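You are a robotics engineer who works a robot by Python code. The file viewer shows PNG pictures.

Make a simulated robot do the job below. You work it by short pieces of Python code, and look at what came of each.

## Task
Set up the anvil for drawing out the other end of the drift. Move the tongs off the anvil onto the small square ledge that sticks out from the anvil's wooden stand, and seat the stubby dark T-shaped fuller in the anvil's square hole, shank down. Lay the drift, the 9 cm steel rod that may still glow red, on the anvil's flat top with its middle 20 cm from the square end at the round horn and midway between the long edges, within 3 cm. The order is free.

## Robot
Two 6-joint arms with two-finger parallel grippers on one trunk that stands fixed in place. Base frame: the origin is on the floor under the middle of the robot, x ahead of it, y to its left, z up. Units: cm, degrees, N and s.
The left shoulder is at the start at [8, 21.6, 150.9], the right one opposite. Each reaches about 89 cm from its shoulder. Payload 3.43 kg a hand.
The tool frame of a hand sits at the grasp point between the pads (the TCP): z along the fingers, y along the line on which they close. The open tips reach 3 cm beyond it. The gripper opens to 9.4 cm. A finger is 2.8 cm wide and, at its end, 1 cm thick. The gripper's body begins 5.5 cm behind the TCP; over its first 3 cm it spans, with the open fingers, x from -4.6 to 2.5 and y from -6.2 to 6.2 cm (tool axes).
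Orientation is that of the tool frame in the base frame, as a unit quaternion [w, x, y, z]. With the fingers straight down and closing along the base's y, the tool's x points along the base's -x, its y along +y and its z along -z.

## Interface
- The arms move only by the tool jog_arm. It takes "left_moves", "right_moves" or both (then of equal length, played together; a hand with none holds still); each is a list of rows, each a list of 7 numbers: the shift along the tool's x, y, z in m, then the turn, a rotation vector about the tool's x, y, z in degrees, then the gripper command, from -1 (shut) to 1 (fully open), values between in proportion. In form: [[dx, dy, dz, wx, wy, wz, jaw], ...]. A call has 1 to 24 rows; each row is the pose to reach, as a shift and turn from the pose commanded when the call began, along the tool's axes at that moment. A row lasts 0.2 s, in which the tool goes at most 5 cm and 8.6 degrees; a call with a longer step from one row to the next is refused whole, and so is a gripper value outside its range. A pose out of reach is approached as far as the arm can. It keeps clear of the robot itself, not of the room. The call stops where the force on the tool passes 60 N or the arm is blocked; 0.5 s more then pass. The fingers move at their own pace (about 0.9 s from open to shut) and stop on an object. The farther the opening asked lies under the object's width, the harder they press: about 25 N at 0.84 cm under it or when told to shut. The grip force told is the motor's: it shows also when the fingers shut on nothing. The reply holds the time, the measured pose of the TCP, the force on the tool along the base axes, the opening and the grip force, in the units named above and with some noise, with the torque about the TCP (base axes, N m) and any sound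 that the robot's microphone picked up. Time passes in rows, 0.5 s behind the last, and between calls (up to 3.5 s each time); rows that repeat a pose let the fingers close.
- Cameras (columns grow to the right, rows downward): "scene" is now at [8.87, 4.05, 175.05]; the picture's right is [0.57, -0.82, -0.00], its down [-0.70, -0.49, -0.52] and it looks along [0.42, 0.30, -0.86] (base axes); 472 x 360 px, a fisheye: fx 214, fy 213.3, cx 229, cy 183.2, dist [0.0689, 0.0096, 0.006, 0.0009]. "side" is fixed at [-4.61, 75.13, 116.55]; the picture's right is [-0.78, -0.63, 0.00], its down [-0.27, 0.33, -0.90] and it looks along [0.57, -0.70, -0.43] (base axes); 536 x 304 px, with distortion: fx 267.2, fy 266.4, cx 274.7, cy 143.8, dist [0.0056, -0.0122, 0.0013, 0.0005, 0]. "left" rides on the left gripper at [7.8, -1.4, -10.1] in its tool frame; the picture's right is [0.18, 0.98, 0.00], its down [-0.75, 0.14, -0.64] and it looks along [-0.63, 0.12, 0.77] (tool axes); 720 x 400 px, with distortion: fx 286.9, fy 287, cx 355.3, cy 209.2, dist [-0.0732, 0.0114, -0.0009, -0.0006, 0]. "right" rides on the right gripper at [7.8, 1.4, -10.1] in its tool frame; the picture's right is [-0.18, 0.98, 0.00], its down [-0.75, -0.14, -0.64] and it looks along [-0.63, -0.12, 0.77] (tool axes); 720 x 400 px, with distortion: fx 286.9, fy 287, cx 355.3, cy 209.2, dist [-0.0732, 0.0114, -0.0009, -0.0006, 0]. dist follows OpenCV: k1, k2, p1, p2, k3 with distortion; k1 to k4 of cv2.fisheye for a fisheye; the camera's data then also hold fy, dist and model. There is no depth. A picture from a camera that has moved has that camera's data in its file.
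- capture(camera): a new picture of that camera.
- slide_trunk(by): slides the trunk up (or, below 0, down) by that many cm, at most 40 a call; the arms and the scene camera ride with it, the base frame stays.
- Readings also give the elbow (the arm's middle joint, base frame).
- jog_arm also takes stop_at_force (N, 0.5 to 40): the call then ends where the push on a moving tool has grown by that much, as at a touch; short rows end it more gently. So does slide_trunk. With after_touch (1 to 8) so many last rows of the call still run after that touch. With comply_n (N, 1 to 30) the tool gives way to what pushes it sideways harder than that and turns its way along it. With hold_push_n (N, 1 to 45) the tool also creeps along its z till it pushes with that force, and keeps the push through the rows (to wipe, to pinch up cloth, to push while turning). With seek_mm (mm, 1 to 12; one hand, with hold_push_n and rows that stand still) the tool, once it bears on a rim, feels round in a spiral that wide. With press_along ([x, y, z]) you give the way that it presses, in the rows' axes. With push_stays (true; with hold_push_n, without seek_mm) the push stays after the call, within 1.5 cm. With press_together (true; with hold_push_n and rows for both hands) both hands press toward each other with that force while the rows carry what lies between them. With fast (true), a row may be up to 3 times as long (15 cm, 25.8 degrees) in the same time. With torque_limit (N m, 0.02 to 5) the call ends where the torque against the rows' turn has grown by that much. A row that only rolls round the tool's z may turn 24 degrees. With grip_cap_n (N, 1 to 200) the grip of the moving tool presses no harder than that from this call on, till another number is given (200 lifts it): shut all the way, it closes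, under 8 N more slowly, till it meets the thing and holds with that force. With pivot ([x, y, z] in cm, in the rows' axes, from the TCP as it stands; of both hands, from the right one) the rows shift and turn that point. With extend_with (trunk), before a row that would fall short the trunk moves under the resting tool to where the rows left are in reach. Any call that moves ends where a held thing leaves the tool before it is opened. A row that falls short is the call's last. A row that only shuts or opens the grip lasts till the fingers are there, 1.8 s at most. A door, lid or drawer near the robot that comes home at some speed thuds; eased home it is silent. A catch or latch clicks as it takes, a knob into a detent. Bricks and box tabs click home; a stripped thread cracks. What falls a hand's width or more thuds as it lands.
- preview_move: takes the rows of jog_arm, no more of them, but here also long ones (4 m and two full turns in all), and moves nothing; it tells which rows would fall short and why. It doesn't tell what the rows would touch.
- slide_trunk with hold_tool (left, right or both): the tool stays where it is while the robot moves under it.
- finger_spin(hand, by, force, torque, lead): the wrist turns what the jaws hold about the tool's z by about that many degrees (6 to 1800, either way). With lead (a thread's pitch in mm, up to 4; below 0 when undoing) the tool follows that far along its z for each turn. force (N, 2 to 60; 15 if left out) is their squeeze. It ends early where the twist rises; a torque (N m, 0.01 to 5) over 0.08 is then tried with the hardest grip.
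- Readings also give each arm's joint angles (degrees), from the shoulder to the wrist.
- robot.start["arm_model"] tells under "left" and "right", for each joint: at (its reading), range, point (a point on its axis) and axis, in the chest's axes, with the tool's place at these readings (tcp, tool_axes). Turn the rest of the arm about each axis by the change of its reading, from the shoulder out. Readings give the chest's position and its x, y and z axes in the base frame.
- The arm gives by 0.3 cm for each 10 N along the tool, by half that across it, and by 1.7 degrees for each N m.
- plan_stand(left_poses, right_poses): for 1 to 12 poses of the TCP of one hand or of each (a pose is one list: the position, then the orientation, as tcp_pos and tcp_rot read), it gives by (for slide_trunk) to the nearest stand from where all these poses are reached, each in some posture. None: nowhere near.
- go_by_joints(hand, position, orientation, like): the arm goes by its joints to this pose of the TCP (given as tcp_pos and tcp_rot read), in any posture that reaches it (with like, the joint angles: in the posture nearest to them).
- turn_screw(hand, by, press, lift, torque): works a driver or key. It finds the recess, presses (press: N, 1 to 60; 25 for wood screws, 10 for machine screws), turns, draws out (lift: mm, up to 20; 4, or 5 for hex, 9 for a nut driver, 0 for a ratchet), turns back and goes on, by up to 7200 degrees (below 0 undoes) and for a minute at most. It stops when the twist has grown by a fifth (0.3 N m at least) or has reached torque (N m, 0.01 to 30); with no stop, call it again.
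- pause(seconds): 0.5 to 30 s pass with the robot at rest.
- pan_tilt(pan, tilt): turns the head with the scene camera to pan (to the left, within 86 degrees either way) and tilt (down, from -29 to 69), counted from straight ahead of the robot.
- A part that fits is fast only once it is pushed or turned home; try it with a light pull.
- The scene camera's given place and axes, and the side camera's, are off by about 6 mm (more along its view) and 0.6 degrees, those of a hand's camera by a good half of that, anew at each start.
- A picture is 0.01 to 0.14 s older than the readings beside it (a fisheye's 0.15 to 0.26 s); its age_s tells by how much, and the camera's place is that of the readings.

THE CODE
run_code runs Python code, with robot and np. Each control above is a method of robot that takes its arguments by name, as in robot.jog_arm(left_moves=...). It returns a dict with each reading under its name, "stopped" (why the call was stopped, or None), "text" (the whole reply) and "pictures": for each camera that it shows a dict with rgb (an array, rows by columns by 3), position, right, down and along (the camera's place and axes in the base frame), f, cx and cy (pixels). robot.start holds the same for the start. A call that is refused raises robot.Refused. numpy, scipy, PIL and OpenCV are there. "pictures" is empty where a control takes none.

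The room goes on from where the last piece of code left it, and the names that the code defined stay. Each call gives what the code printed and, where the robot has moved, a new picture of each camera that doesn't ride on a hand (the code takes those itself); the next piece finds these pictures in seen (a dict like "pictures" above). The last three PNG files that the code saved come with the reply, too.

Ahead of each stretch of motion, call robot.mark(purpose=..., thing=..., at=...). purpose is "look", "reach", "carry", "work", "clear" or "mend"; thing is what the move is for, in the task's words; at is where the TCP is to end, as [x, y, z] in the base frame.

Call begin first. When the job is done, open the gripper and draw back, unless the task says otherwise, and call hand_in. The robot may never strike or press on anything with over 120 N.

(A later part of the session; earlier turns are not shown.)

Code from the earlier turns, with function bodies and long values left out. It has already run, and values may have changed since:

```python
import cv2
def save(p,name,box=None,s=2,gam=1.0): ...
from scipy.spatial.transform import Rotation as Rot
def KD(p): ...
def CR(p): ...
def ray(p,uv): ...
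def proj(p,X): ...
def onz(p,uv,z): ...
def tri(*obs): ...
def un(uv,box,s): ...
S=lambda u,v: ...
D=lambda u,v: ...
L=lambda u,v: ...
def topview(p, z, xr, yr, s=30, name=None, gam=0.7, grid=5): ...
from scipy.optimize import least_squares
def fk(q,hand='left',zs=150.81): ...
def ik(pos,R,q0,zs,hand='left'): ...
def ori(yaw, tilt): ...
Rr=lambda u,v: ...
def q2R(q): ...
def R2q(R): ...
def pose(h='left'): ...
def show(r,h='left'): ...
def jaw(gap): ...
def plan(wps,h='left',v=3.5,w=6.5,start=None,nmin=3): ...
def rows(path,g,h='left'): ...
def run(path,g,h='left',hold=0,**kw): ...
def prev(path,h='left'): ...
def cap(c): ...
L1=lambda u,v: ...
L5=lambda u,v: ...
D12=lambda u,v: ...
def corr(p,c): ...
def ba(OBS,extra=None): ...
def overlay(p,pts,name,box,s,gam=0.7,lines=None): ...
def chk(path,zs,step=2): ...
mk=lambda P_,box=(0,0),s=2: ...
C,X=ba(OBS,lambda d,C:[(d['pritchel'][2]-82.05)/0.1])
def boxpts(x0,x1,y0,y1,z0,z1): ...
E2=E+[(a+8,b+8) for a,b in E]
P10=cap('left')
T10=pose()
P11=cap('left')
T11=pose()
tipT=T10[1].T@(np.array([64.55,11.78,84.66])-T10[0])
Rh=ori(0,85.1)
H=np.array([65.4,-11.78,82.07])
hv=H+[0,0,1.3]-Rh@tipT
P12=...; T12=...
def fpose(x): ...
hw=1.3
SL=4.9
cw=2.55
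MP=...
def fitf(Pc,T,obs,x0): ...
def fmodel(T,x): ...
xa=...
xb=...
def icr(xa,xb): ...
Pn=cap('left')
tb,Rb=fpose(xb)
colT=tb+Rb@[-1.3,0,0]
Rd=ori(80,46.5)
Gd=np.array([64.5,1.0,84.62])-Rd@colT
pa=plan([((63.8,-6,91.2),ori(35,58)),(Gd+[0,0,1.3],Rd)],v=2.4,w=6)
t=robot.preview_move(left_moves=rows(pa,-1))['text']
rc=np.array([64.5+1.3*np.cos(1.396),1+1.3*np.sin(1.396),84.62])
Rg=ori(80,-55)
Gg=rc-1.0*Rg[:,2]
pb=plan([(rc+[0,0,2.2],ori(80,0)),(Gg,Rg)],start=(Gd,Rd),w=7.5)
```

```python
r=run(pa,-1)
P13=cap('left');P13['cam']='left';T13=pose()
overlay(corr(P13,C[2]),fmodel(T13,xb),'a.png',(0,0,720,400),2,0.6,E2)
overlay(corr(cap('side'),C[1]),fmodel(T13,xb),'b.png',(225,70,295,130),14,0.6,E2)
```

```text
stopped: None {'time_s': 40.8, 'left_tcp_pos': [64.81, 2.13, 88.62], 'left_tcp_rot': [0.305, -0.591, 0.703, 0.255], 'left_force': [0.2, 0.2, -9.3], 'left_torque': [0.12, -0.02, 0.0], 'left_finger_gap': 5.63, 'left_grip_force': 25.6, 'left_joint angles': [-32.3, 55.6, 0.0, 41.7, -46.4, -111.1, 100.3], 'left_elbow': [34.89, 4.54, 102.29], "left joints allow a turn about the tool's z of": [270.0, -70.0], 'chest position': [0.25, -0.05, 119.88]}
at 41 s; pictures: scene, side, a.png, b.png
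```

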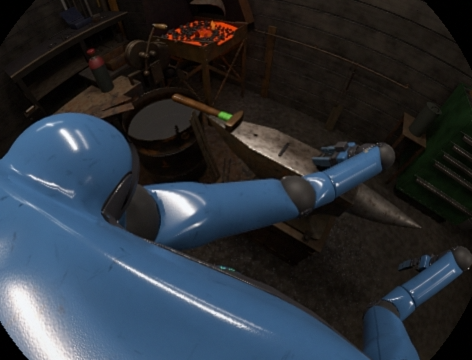

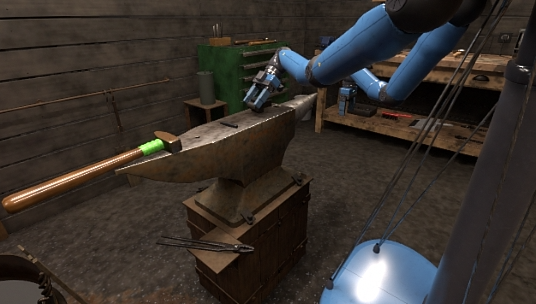

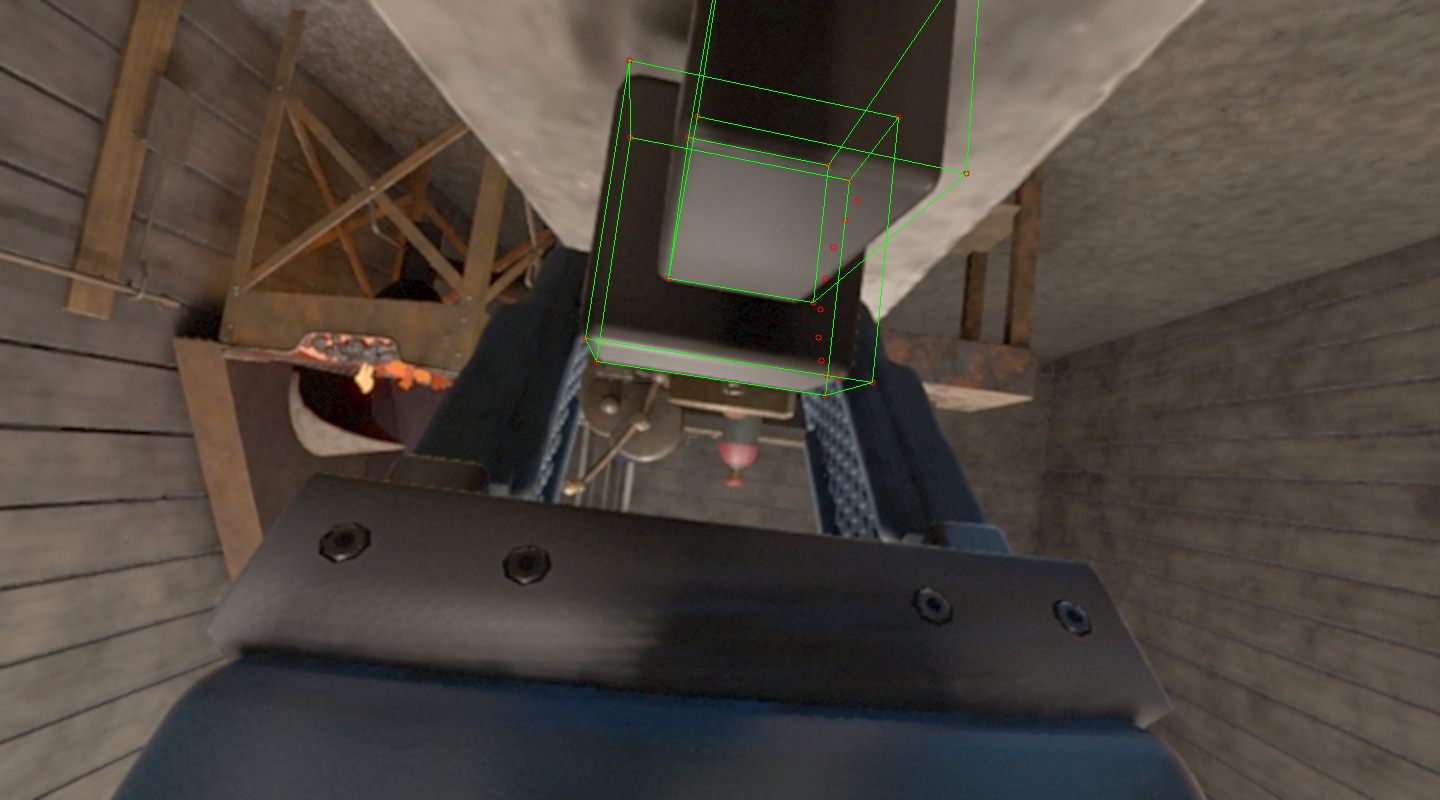

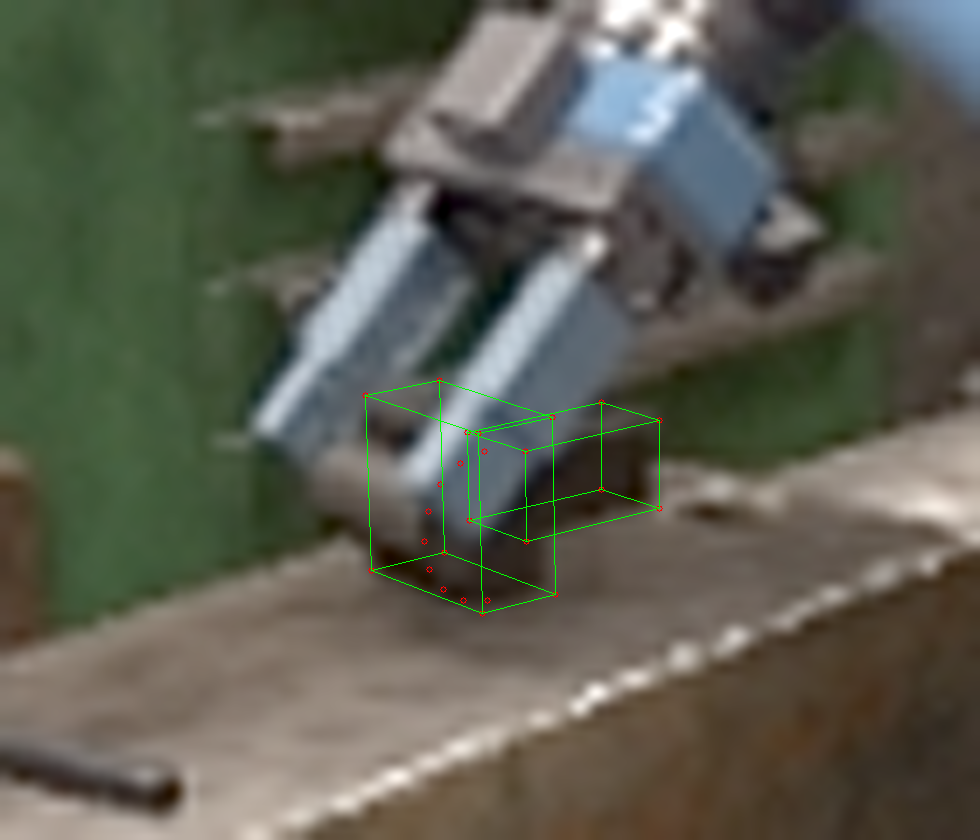

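```python
p,R=pose()
pa=[(p+[0,0,-d],R) for d in np.arange(0.35,2.2,0.35)]
r=run(pa,-1,stop_at_force=7)
if r['stopped']:
    r=robot.jog_arm(left_moves=[[0,0,0,0,0,0,jaw(8.4)]]);show(r)
P14=cap('left');P14['cam']='left';T14=pose();save(P14,'a.png',None,2,0.6)
save(cap('side'),'b.png',(225,70,295,130),14,0.6)
```

```text
stopped: stopped in row 6 (left hand): the force on the tool changed by as much as was asked; the commanded pose now lies on the row's line, as far along as the tool got {'time_s': 42.5, 'left_tcp_pos': [64.77, 2.09, 87.46], 'left_tcp_rot': [0.305, -0.59, 0.703, 0.254], 'left_force': [1.1, -0.9, -7.6], 'left_torque': [0.1, -0.05, -0.01], 'left_finger_gap': 5.63, 'left_grip_force': 25.0, 'left_joint angles': [-32.3, 55.4, 0.0, 40.2, -45.9, -109.8, 101.7], 'left_elbow': [35.03, 4.54, 102.48], "left joints allow a turn about the tool's z of": [270.0, -70.0], 'chest position': [0.21, -0.06, 119.87]}
  > stopped in row 6 (left hand): the force on the tool changed by as much as was asked; the commanded pose now lies on the row's line, as far along as the tool got
stopped: None {'time_s': 43.8, 'left_tcp_pos': [64.86, 2.13, 87.39], 'left_tcp_rot': [0.305, -0.59, 0.703, 0.254], 'left_force': [-0.3, 0.3, -0.4], 'left_mean force': [-0.18, -0.1, -1.82], 'left_torque': [0.0, 0.01, -0.02], 'left_finger_gap': 8.43, 'left_grip_force': 0.0, 'left_joint angles': [-32.3, 56.0, 0.0, 38.6, -45.6, -109.1, 102.4], 'left_elbow': [35.12, 4.31, 102.56], "left joints allow a turn about the tool's z of": [270.0, -70.0], 'chest position': [-0.04, 0.04, 119.84]}
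at 44 s; pictures: scene, side, a.png, b.png
```

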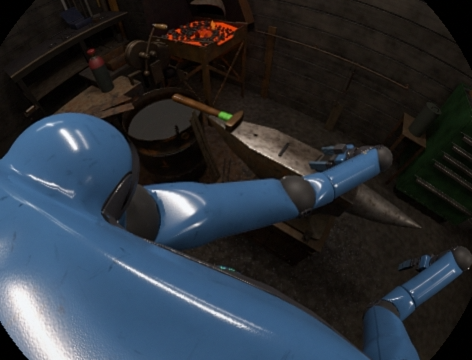

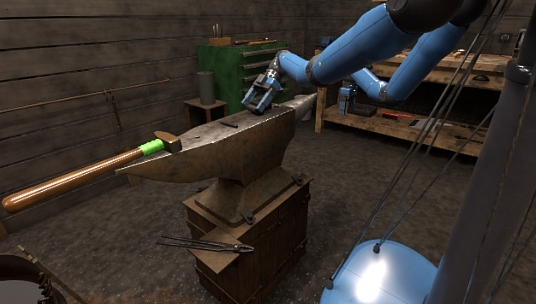

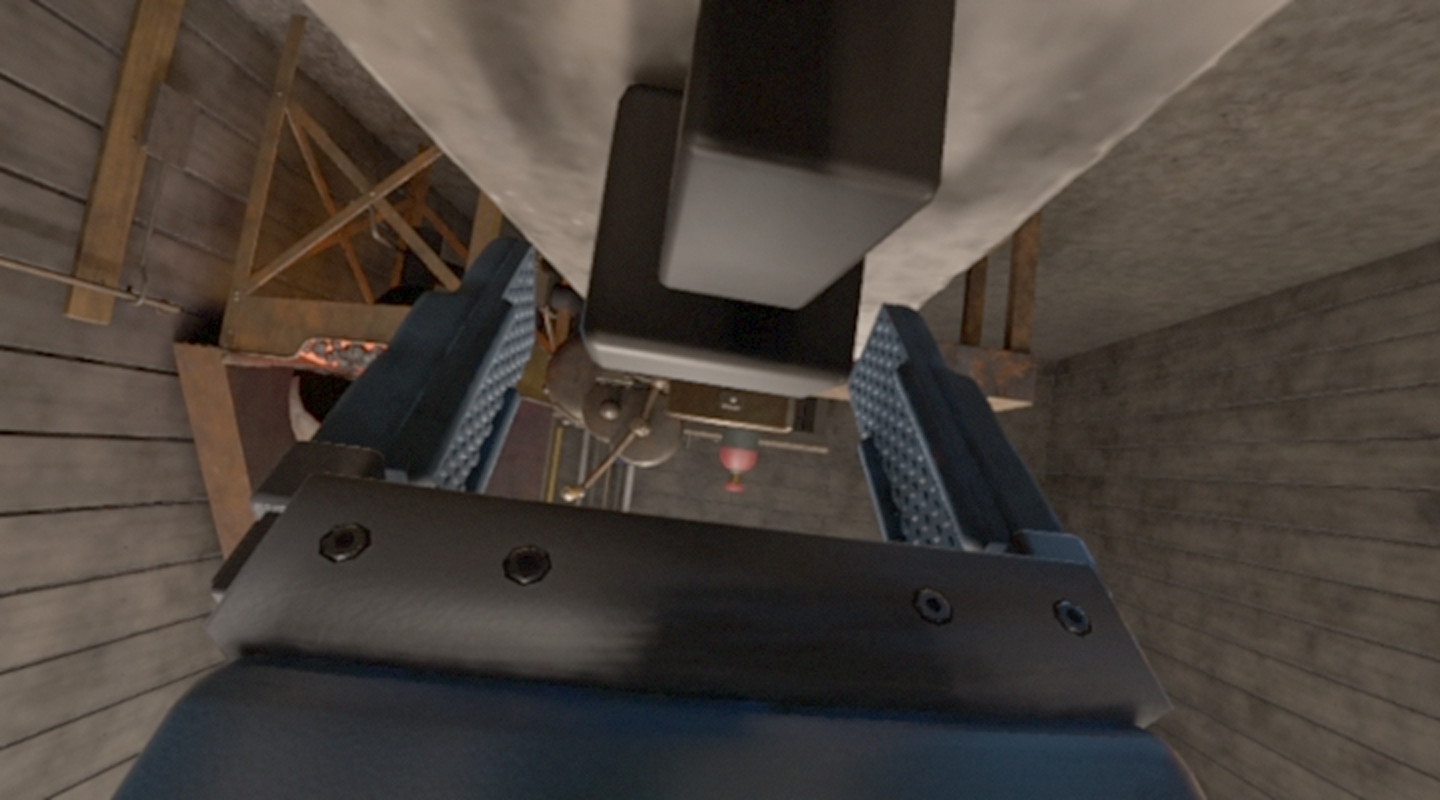

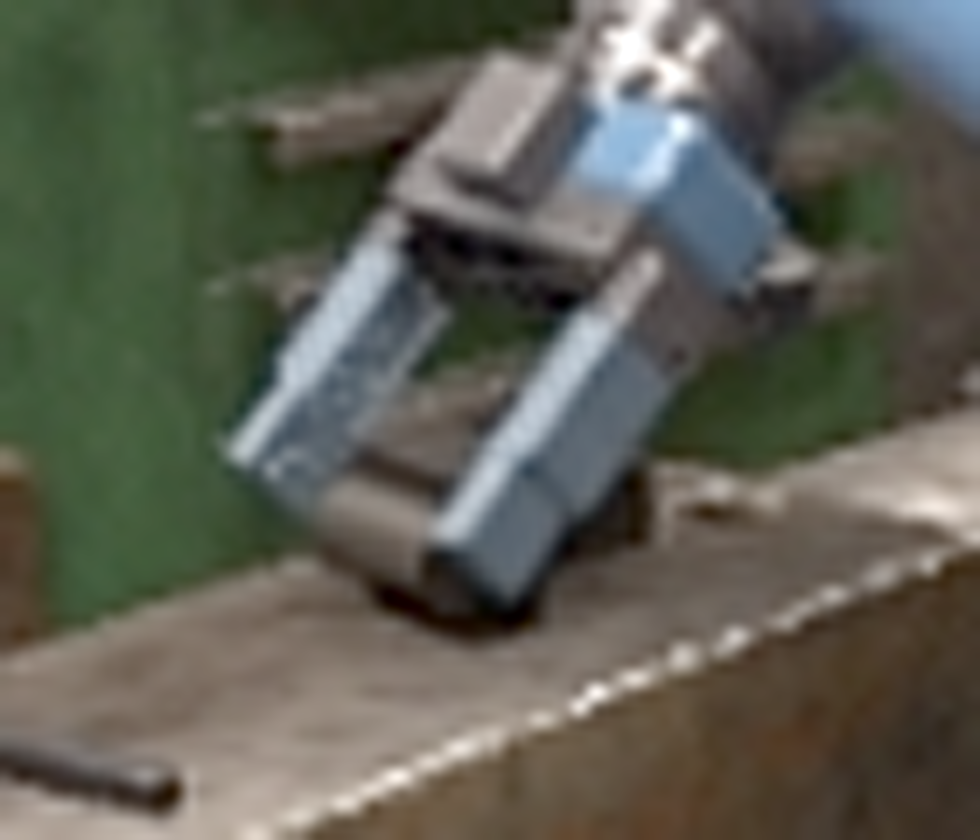

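```python
rc=T14[0]+T14[1]@((tb+Rb@[-2.6,0,0])*[1,0,1]);print(rc);rc[2]=84.68
Rg=ori(80,-57);Gg=rc-1.1*Rg[:,2]+[0,0,0.08]
robot.mark(purpose='mend',thing='fuller',at=list(map(float,Gg)))
pb=plan([(rc+[0,0,2.2],ori(80,0)),(Gg,Rg)],w=7.5)
print('tips',[round(min((p+R@[x,0,3])[2] for x in(-1.4,1.4)),2) for p,R in pb])
t=robot.preview_move(left_moves=rows(pb,0))['text'];print(t)
if t.startswith('every'):
    r=run(pb,jaw(8.4))
    P15=cap('left');P15['cam']='left';T15=pose();save(P15,'a.png',None,2,0.6)
    save(cap('side'),'b.png',(205,70,295,140),11,0.6)
    save(cap('scene'),'c.png',(280,120,370,200),11,0.6)
```

```text
[64.9   2.34 84.68]
tips [np.float64(84.25), np.float64(84.14), np.float64(84.01), np.float64(83.9), np.float64(83.85), np.float64(83.83), np.float64(83.86), np.float64(83.68), np.float64(83.42), np.float64(83.19), np.float64(82.99), np.float64(82.82), np.float64(82.69), np.float64(82.6), np.float64(82.56), np.float64(82.55)]
every row is in reach
stopped: None {'time_s': 47.3, 'left_tcp_pos': [65.04, 3.2, 85.4], 'left_tcp_rot': [-0.366, -0.565, 0.672, -0.308], 'left_force': [-0.2, 0.0, 0.1], 'left_torque': [-0.01, 0.03, -0.01], 'left_finger_gap': 8.43, 'left_grip_force': 0.0, 'left_joint angles': [-1.3, 44.3, 0.0, 52.5, 57.8, -100.8, 91.1], 'left_elbow': [35.86, 20.87, 96.75], "left joints allow a turn about the tool's z of": [260.0, -80.0], 'chest position': [-0.04, 0.07, 119.84]}
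at 47 s; pictures: scene, side, a.png, b.png, c.png
```

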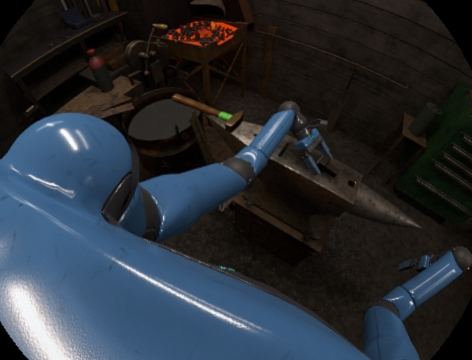

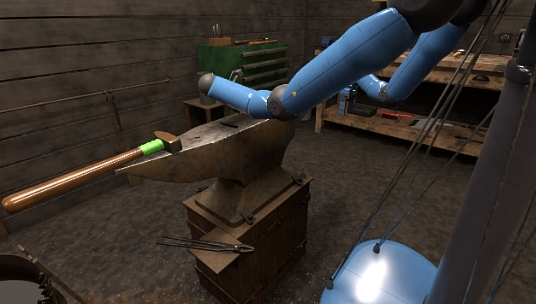

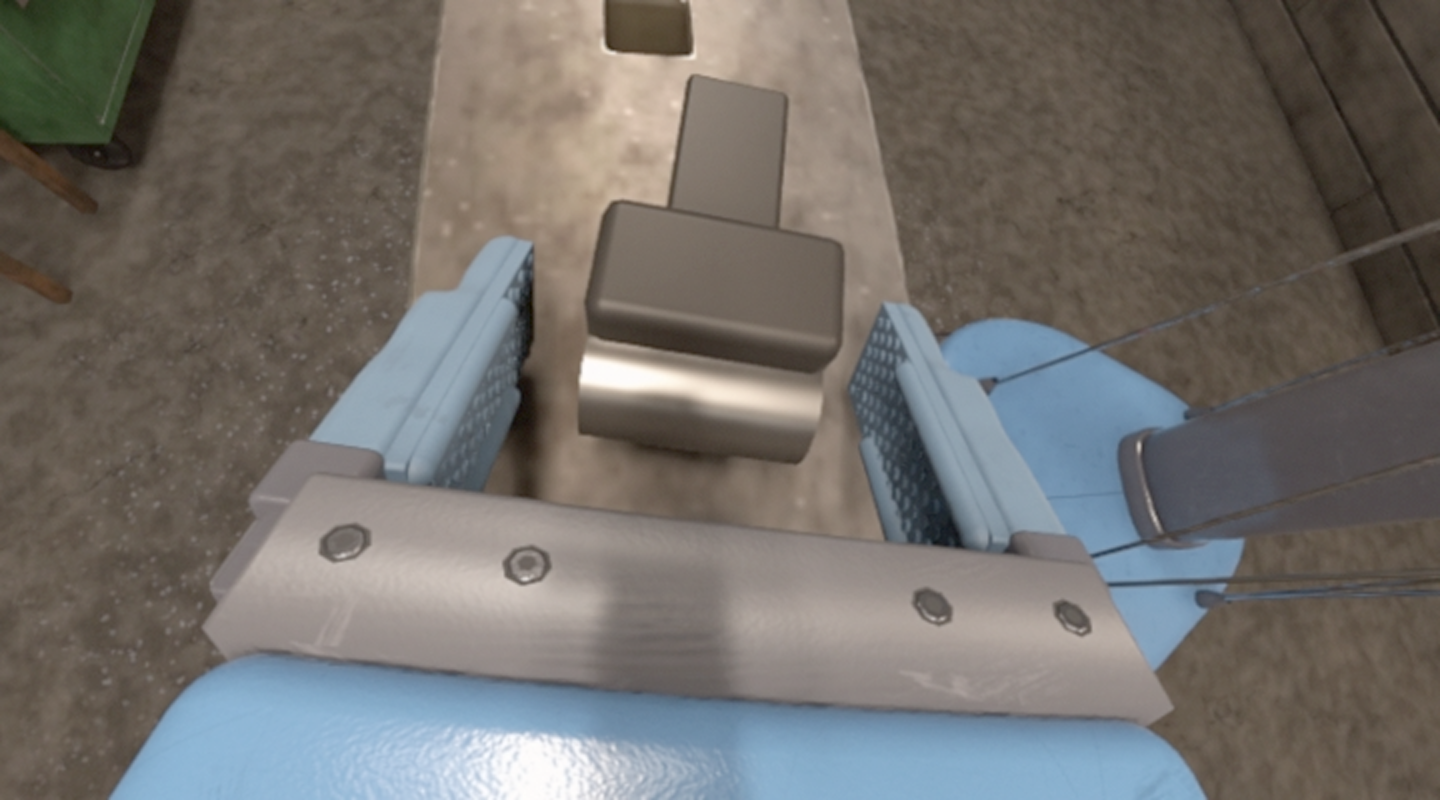

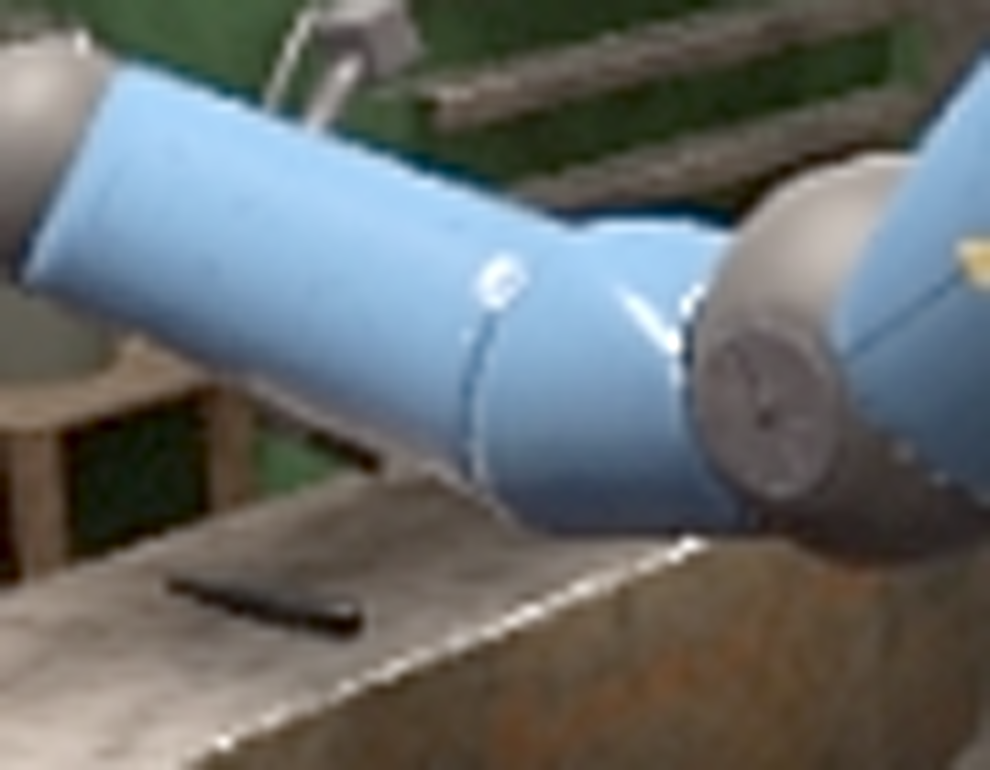

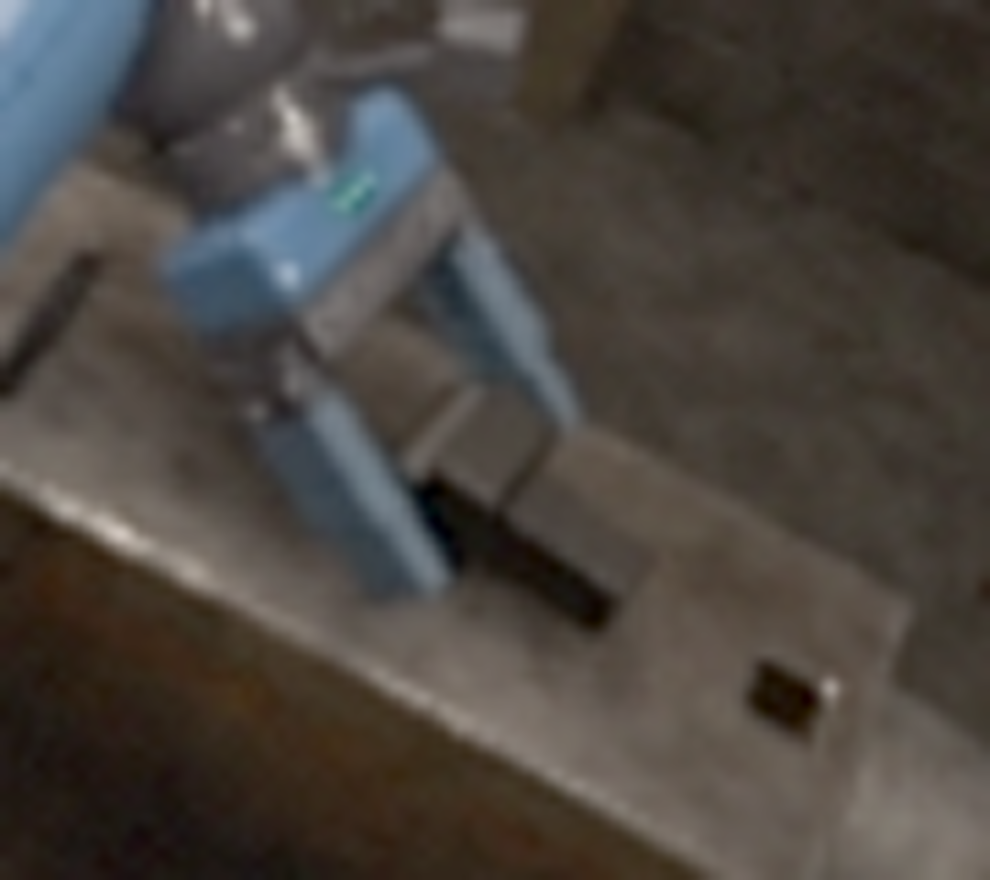

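```python
r=robot.jog_arm(left_moves=[[0,0,0,0,0,0,-1]]);show(r)
P16=cap('left');P16['cam']='left';T16=pose()
# camera fixed in the tool frame (mean of several readings), free of reading noise
pairs=[(P10,T10),(P11,T11),(P12,T12),(P13,T13),(P14,T14),(P15,T15),(P16,T16)]
cp=np.array([T[1].T@(np.array(Pp['position'])-T[0]) for Pp,T in pairs]);print(cp)
cR=Rot.from_matrix(np.array([T[1].T@CR(Pp) for Pp,T in pairs])).mean().as_matrix();cp=cp.mean(0)
TI=(np.zeros(3),np.eye(3))
def intool(Pp,T=TI):
    q=dict(Pp);q['position']=T[0]+T[1]@cp;q['right'],q['down'],q['along']=(T[1]@cR).T;return q
root=rc-2.6*np.array([np.cos(1.396),np.sin(1.396),0]);a=T16[1].T@(root-T16[0]);xc=np.array([a[0],a[2],-57,0.1]);print(xc)
overlay(corr(intool(P16),C[2]),fmodel(TI,xc),'a.png',(250,0,500,260),4,0.6,E2)
```

```text
stopped: None {'time_s': 48.7, 'left_tcp_pos': [65.08, 3.18, 85.41], 'left_tcp_rot': [-0.365, -0.565, 0.672, -0.308], 'left_force': [-1.2, 0.5, -0.2], 'left_mean force': [-0.1, -0.34, -0.08], 'left_torque': [0.0, -0.02, -0.04], 'left_finger_gap': 5.66, 'left_grip_force': 24.8, 'left_joint angles': [-1.4, 44.4, 0.0, 52.4, 57.7, -100.8, 91.0], 'left_elbow': [35.93, 20.6, 96.41], "left joints allow a turn about the tool's z of": [260.0, -80.0], 'chest position': [-0.03, 0.06, 119.84]}
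[[  7.73  -1.28 -10.17]
 [  7.97  -1.24 -10.08]
 [  7.92  -1.3  -10.23]
 [  7.78  -1.42  -9.96]
 [  7.84  -1.26 -10.11]
 [  7.66  -1.15 -10.21]
 [  7.66  -1.17 -10.21]]
[  1.27   3.3  -57.     0.1 ]
at 49 s; pictures: scene, side, a.png
```

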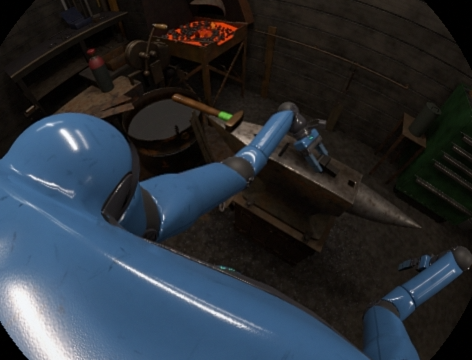

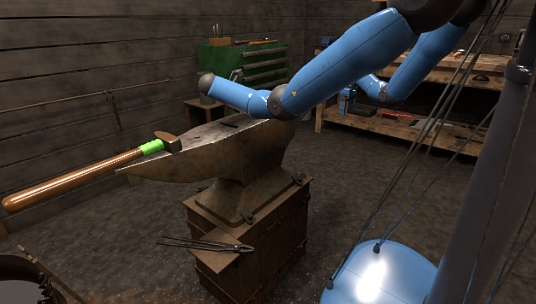

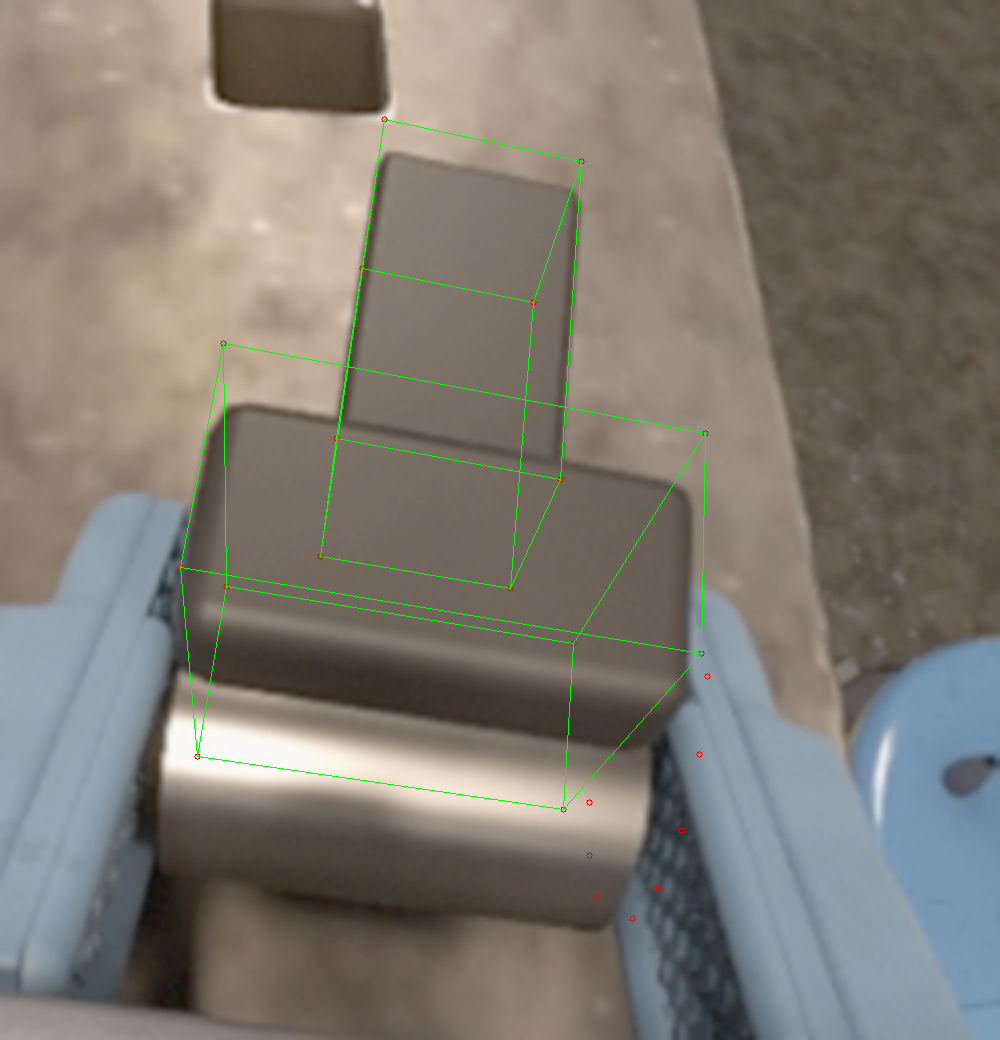

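```python
tc,Rc=fpose(xc);tc=tc-0.42*Rc[:,0];xc=np.array([tc[0],tc[2],-57,0.1])
FT=tc+Rc@[SL,0,hw];tip2=tc+Rc@[SL,0,0];print(tip2)
F0=T16[0]+T16[1]@FT;print(F0)
wps=[]
for tl,hz,dy in [(-45,0.35,0),(-30,0.25,0),(-15,0.25,0),(0,0.4,-0.3)]:
    R_=ori(80,tl);wps.append((np.array([F0[0],F0[1]+dy,82.07+hz])-R_@FT,R_))
R_=ori(55,17);wps.append((np.array([64.4,-7.5,84.0])-R_@tip2,R_))
Rh=ori(0,33);wps.append((H+[0,0,1.3]-Rh@tip2,Rh))
pa=plan(wps,v=2.4,w=7.2)
robot.mark(purpose='carry',thing='fuller',at=list(map(float,H-[0,0,4.9]-Rh@tip2)))
t=robot.preview_move(left_moves=rows(pa,-1))['text'];print(len(pa),t);chk(pa,119.85,3)
print('lowest',[round(float(min(a[2] for a in fmodel(T,xc))),2) for T in pa])
if t.startswith('every'):
    r=run(pa,-1)
    P17=cap('left');P17['cam']='left';T17=pose()
    overlay(corr(intool(P17),C[2]),fmodel(TI,xc),'a.png',(250,0,500,260),4,0.6,E2)
    overlay(corr(intool(P16),C[2]),fmodel(TI,xc),'c.png',(250,0,500,260),4,0.6,E2)
    overlay(corr(cap('side'),C[1]),fmodel(T17,xc),'b.png',(250,60,310,120),16,0.6,E2)
    print('tip',T17[0]+T17[1]@tip2)
```

```text
[3.71 0.1  7.06]
[63.63 -4.63 83.39]
23 every row is in reach
0 [65.1  3.1 85.5] [  -2.   44.    0.   53.   55. -101.   92.] 0.0 elbow [36. 21. 97.]
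3 [64.9  1.9 87.1] [  -8.   45.    0.   64.   37. -107.  100.] 0.0 elbow [36. 18. 97.]
6 [64.5 -0.3 89.2] [ -17.   49.    0.   67.   15. -113.  103.] 0.0 elbow [36. 13. 99.]
9 [64.4 -3.6 90.9] [ -26.   54.    0.   60.   -7. -115.   99.] 0.0 elbow [ 36.   8. 102.]
12 [65.3 -6.  91.8] [ -31.   57.    0.   55.  -17. -111.   83.] 0.0 elbow [ 36.   5. 103.]
15 [65.3 -8.3 91.8] [ -34.   53.    0.   61.  -21. -106.   65.] 0.0 elbow [ 34.   4. 101.]
18 [ 65.1 -10.3  91.7] [-36.  48.   0.  69. -22. -99.  48.] 0.0 elbow [32.  4. 99.]
21 [ 64.7 -11.7  91.4] [-36.  43.   0.  77. -20. -93.  33.] 0.0 elbow [30.  5. 96.]
22 [ 64.7 -11.9  91.3] [-36.  43.   0.  78. -19. -93.  31.] 0.0 elbow [30.  5. 96.]
lowest [82.08, 82.1, 82.32, 82.29, 82.31, 82.31, 82.32, 82.32, 82.49, 82.84, 83.16, 83.43, 83.61, 83.63, 83.62, 83.62, 83.61, 83.6, 83.57, 83.53, 83.46, 83.4, 83.37]
stopped: None {'time_s': 51.3, 'left_tcp_pos': [64.21, -2.04, 89.94], 'left_tcp_rot': [-0.022, -0.643, 0.765, -0.016], 'left_force': [0.3, 0.5, -10.0], 'left_torque': [0.09, -0.01, -0.01], 'left_finger_gap': 5.66, 'left_grip_force': 24.9, 'left_joint angles': [-21.7, 51.0, 0.0, 64.8, 3.4, -115.3, 103.3], 'left_elbow': [36.22, 10.03, 99.91], 'left hand out of reach, approached as far as the arm can': 'row 9 (row 9: joint 5 at its end (1 is at the shoulder); short by 0.7 cm and 4.0 degrees)', "left joints allow a turn about the tool's z of": [270.0, -60.0], 'chest position': [0.11, -0.1, 119.81]}
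tip [63.38 -6.04 83.09]
at 51 s; pictures: scene, side, a.png, c.png, b.png
```

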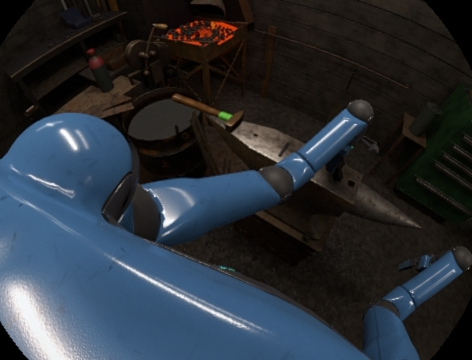

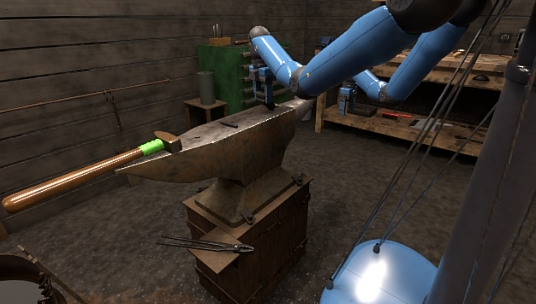

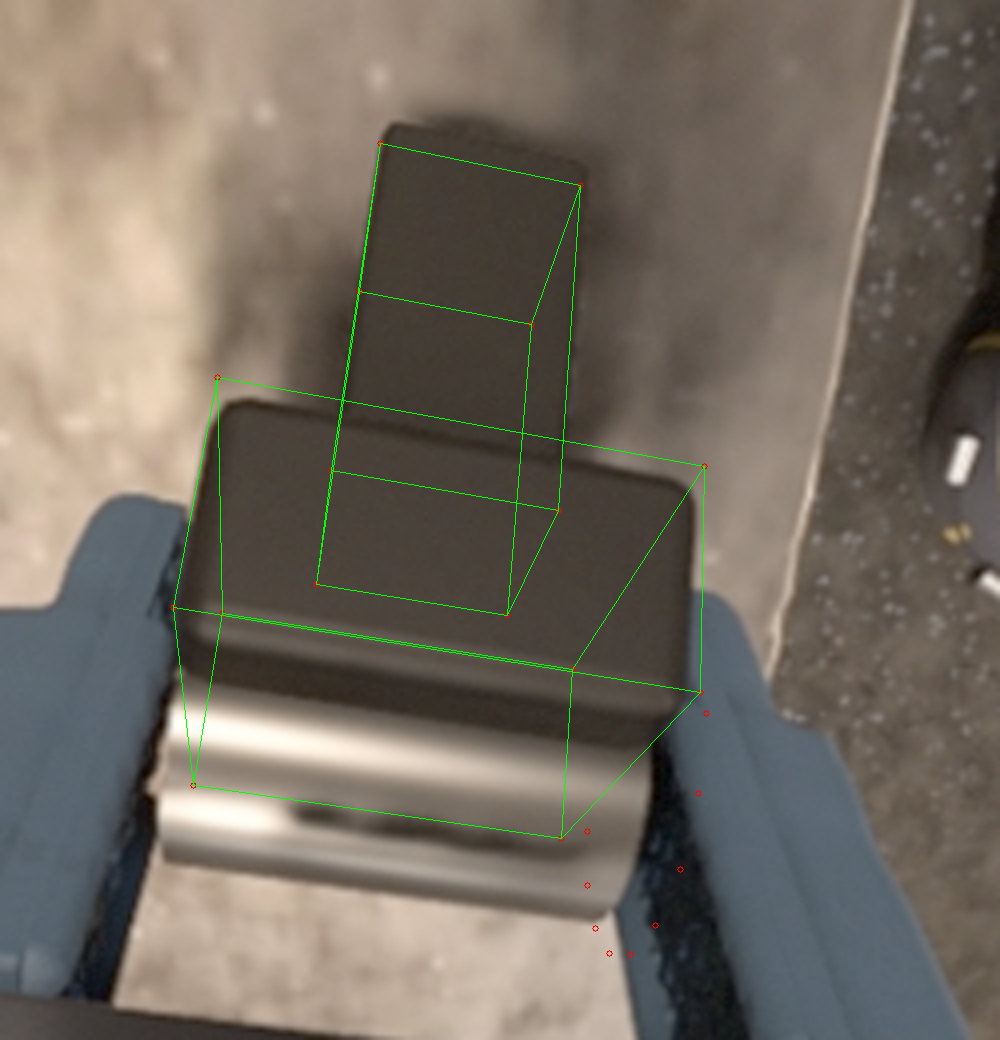

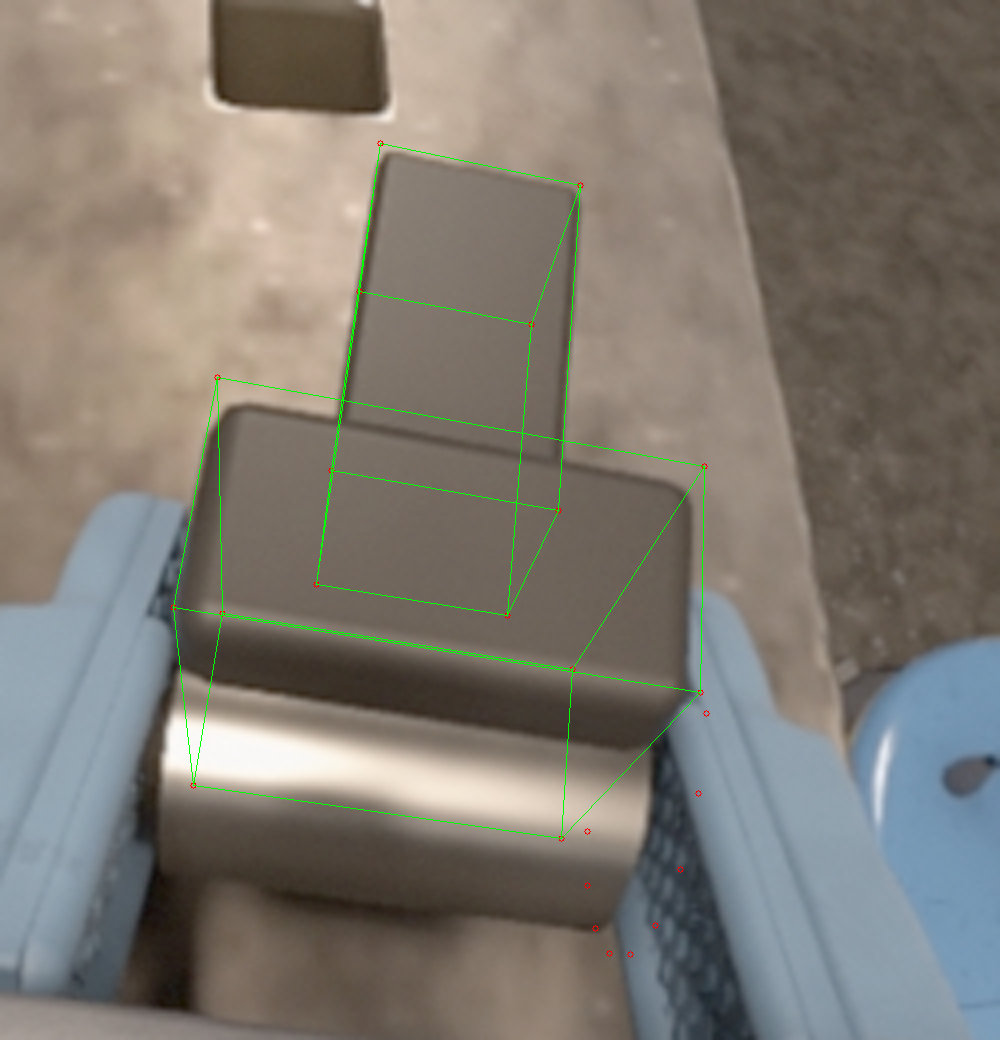

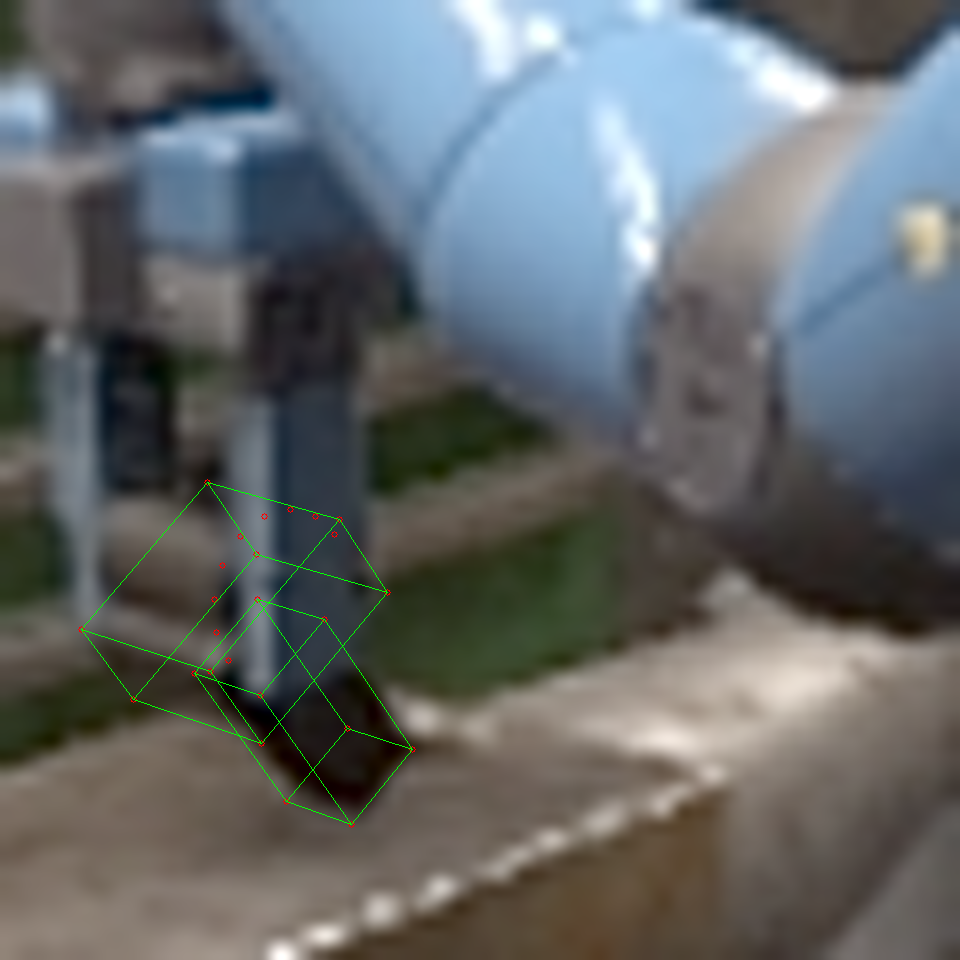

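```python
def backproj(Pp,x,uv,cplane):
    o,d=ray(corr(intool(Pp),C[2]),uv);t,R=fpose(x);o=R.T@(o-t);d=R.T@d
    return o+d*(cplane-o[2])/d[2]
u4=lambda a:un(a,(250,0),4)
ref=[((380,150),-hw),((582,190),-hw),((335,417),-hw),((562,458),-hw),((217,400),-2.35),((694,484),-2.35),((203,612),-2.45),((668,698),-2.45)]
MQ=[backproj(P16,xc,u4(a),c) for a,c in ref]
def fit2(Pp,obs,x0):
    Pc=corr(intool(Pp),C[2])
    def f(x):
        t,R=fpose(x);return (proj(Pc,np.array([t+R@MQ[i] for i in obs]))-np.array([u4(v) for v in obs.values()])).ravel()
    s=least_squares(f,x0);print(s.x,s.fun.round(1));return s.x
xd=fit2(P17,{0:(384,120),1:(589,163),4:(219,395),5:(697,479),6:(203,618),7:(669,704)},xc)
td,Rd_=fpose(xd);tip2=td+Rd_@[SL,0,0]
Rh=ori(0,90+xd[2]);p,R=pose()
pa=plan([((65.4,-3.6,91.3),ori(72,3)),((65.6,-6.8,91.8),ori(48,19)),(H+[0,0,1.0]-Rh@tip2,Rh)],v=2.4,w=7)
t=robot.preview_move(left_moves=rows(pa,-1))['text'];print(len(pa),t);chk(pa,119.85,1)
print('lowest',[round(float(min(a[2] for a in fmodel(T,xd))),2) for T in pa])
if t.startswith('every'):
    r=run(pa,-1)
    P18=cap('left');P18['cam']='left';T18=pose()
    HP=[H+[a,b,0] for a,b in[(-1.47,-1.47),(-1.47,1.47),(1.47,1.47),(1.47,-1.47)]];EH=E2+[(25,26),(26,27),(27,28),(28,25)]
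    overlay(corr(intool(P18,T18),C[2]),fmodel(T18,xd)+HP,'a.png',(250,0,500,260),4,0.6,EH)
    save(P18,'c.png',(250,0,500,260),4,0.6)
    overlay(corr(cap('side'),C[1]),fmodel(T18,xd)+HP,'b.png',(250,60,310,120),16,0.6,EH)
    print('tip',T18[0]+T18[1]@tip2)
```

```text
[  1.2    2.97 -53.55   0.1 ] [ 0.2  0.3  0.7 -0.1 -0.5  0.1  0.4  0.4  0.  -0.3 -0.5 -0.3]
15 every row is in reach
0 [64.6 -2.4 90.3] [ -22.   53.    0.   62.    2. -115.  101.] 0.0 elbow [ 37.  10. 101.]
1 [65.2 -3.1 91. ] [ -24.   55.    0.   58.   -1. -114.   98.] 0.0 elbow [ 37.   9. 102.]
2 [65.5 -4.1 91.4] [ -26.   57.    0.   56.   -6. -113.   93.] 0.0 elbow [ 37.   8. 103.]
3 [65.5 -4.9 91.6] [ -28.   57.    0.   55.  -10. -112.   87.] 0.0 elbow [ 37.   6. 103.]
4 [65.6 -5.6 91.7] [ -30.   57.    0.   55.  -14. -111.   82.] 0.0 elbow [ 36.   6. 103.]
5 [65.6 -6.3 91.8] [ -31.   56.    0.   56.  -18. -109.   77.] 0.0 elbow [ 36.   5. 103.]
6 [65.6 -7.1 91.8] [ -33.   55.    0.   58.  -20. -107.   71.] 0.0 elbow [ 35.   4. 102.]
7 [65.6 -7.8 91.8] [ -34.   53.    0.   60.  -22. -105.   65.] 0.0 elbow [ 34.   4. 101.]
8 [65.5 -8.6 91.7] [ -35.   52.    0.   63.  -23. -103.   60.] 0.0 elbow [ 33.   4. 100.]
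9 [65.4 -9.3 91.7] [ -36.   49.    0.   67.  -24. -101.   54.] 0.0 elbow [32.  4. 99.]
10 [ 65.2 -10.   91.6] [-36.  47.   0.  70. -24. -98.  48.] 0.0 elbow [31.  4. 98.]
11 [ 65.  -10.6  91.4] [-37.  45.   0.  73. -24. -96.  43.] 0.0 elbow [31.  5. 97.]
12 [ 64.8 -11.3  91.3] [-37.  43.   0.  77. -23. -93.  37.] 0.0 elbow [30.  5. 96.]
13 [ 64.7 -11.7  91.1] [-37.  41.   0.  79. -22. -91.  33.] 0.0 elbow [29.  6. 95.]
14 [ 64.6 -11.9  91.1] [-37.  41.   0.  80. -21. -90.  31.] 0.0 elbow [29.  6. 95.]
lowest [82.74, 83.29, 83.49, 83.51, 83.53, 83.54, 83.53, 83.5, 83.47, 83.43, 83.38, 83.3, 83.2, 83.12, 83.07]
stopped: None {'time_s': 54.8, 'left_tcp_pos': [64.57, -11.82, 91.12], 'left_tcp_rot': [0.315, -0.002, 0.949, -0.002], 'left_force': [0.5, 0.2, -9.3], 'left_torque': [-0.02, -0.03, -0.01], 'left_finger_gap': 5.66, 'left_grip_force': 24.7, 'left_joint angles': [-37.0, 40.0, 0.0, 80.9, -20.9, -90.0, 31.4], 'left_elbow': [28.99, 5.76, 94.66], "left joints allow a turn about the tool's z of": [200.0, -140.0], 'chest position': [0.11, -0.1, 119.81]}
tip [ 65.4  -11.75  83.12]
at 55 s; pictures: scene, side, a.png, c.png, b.png
```

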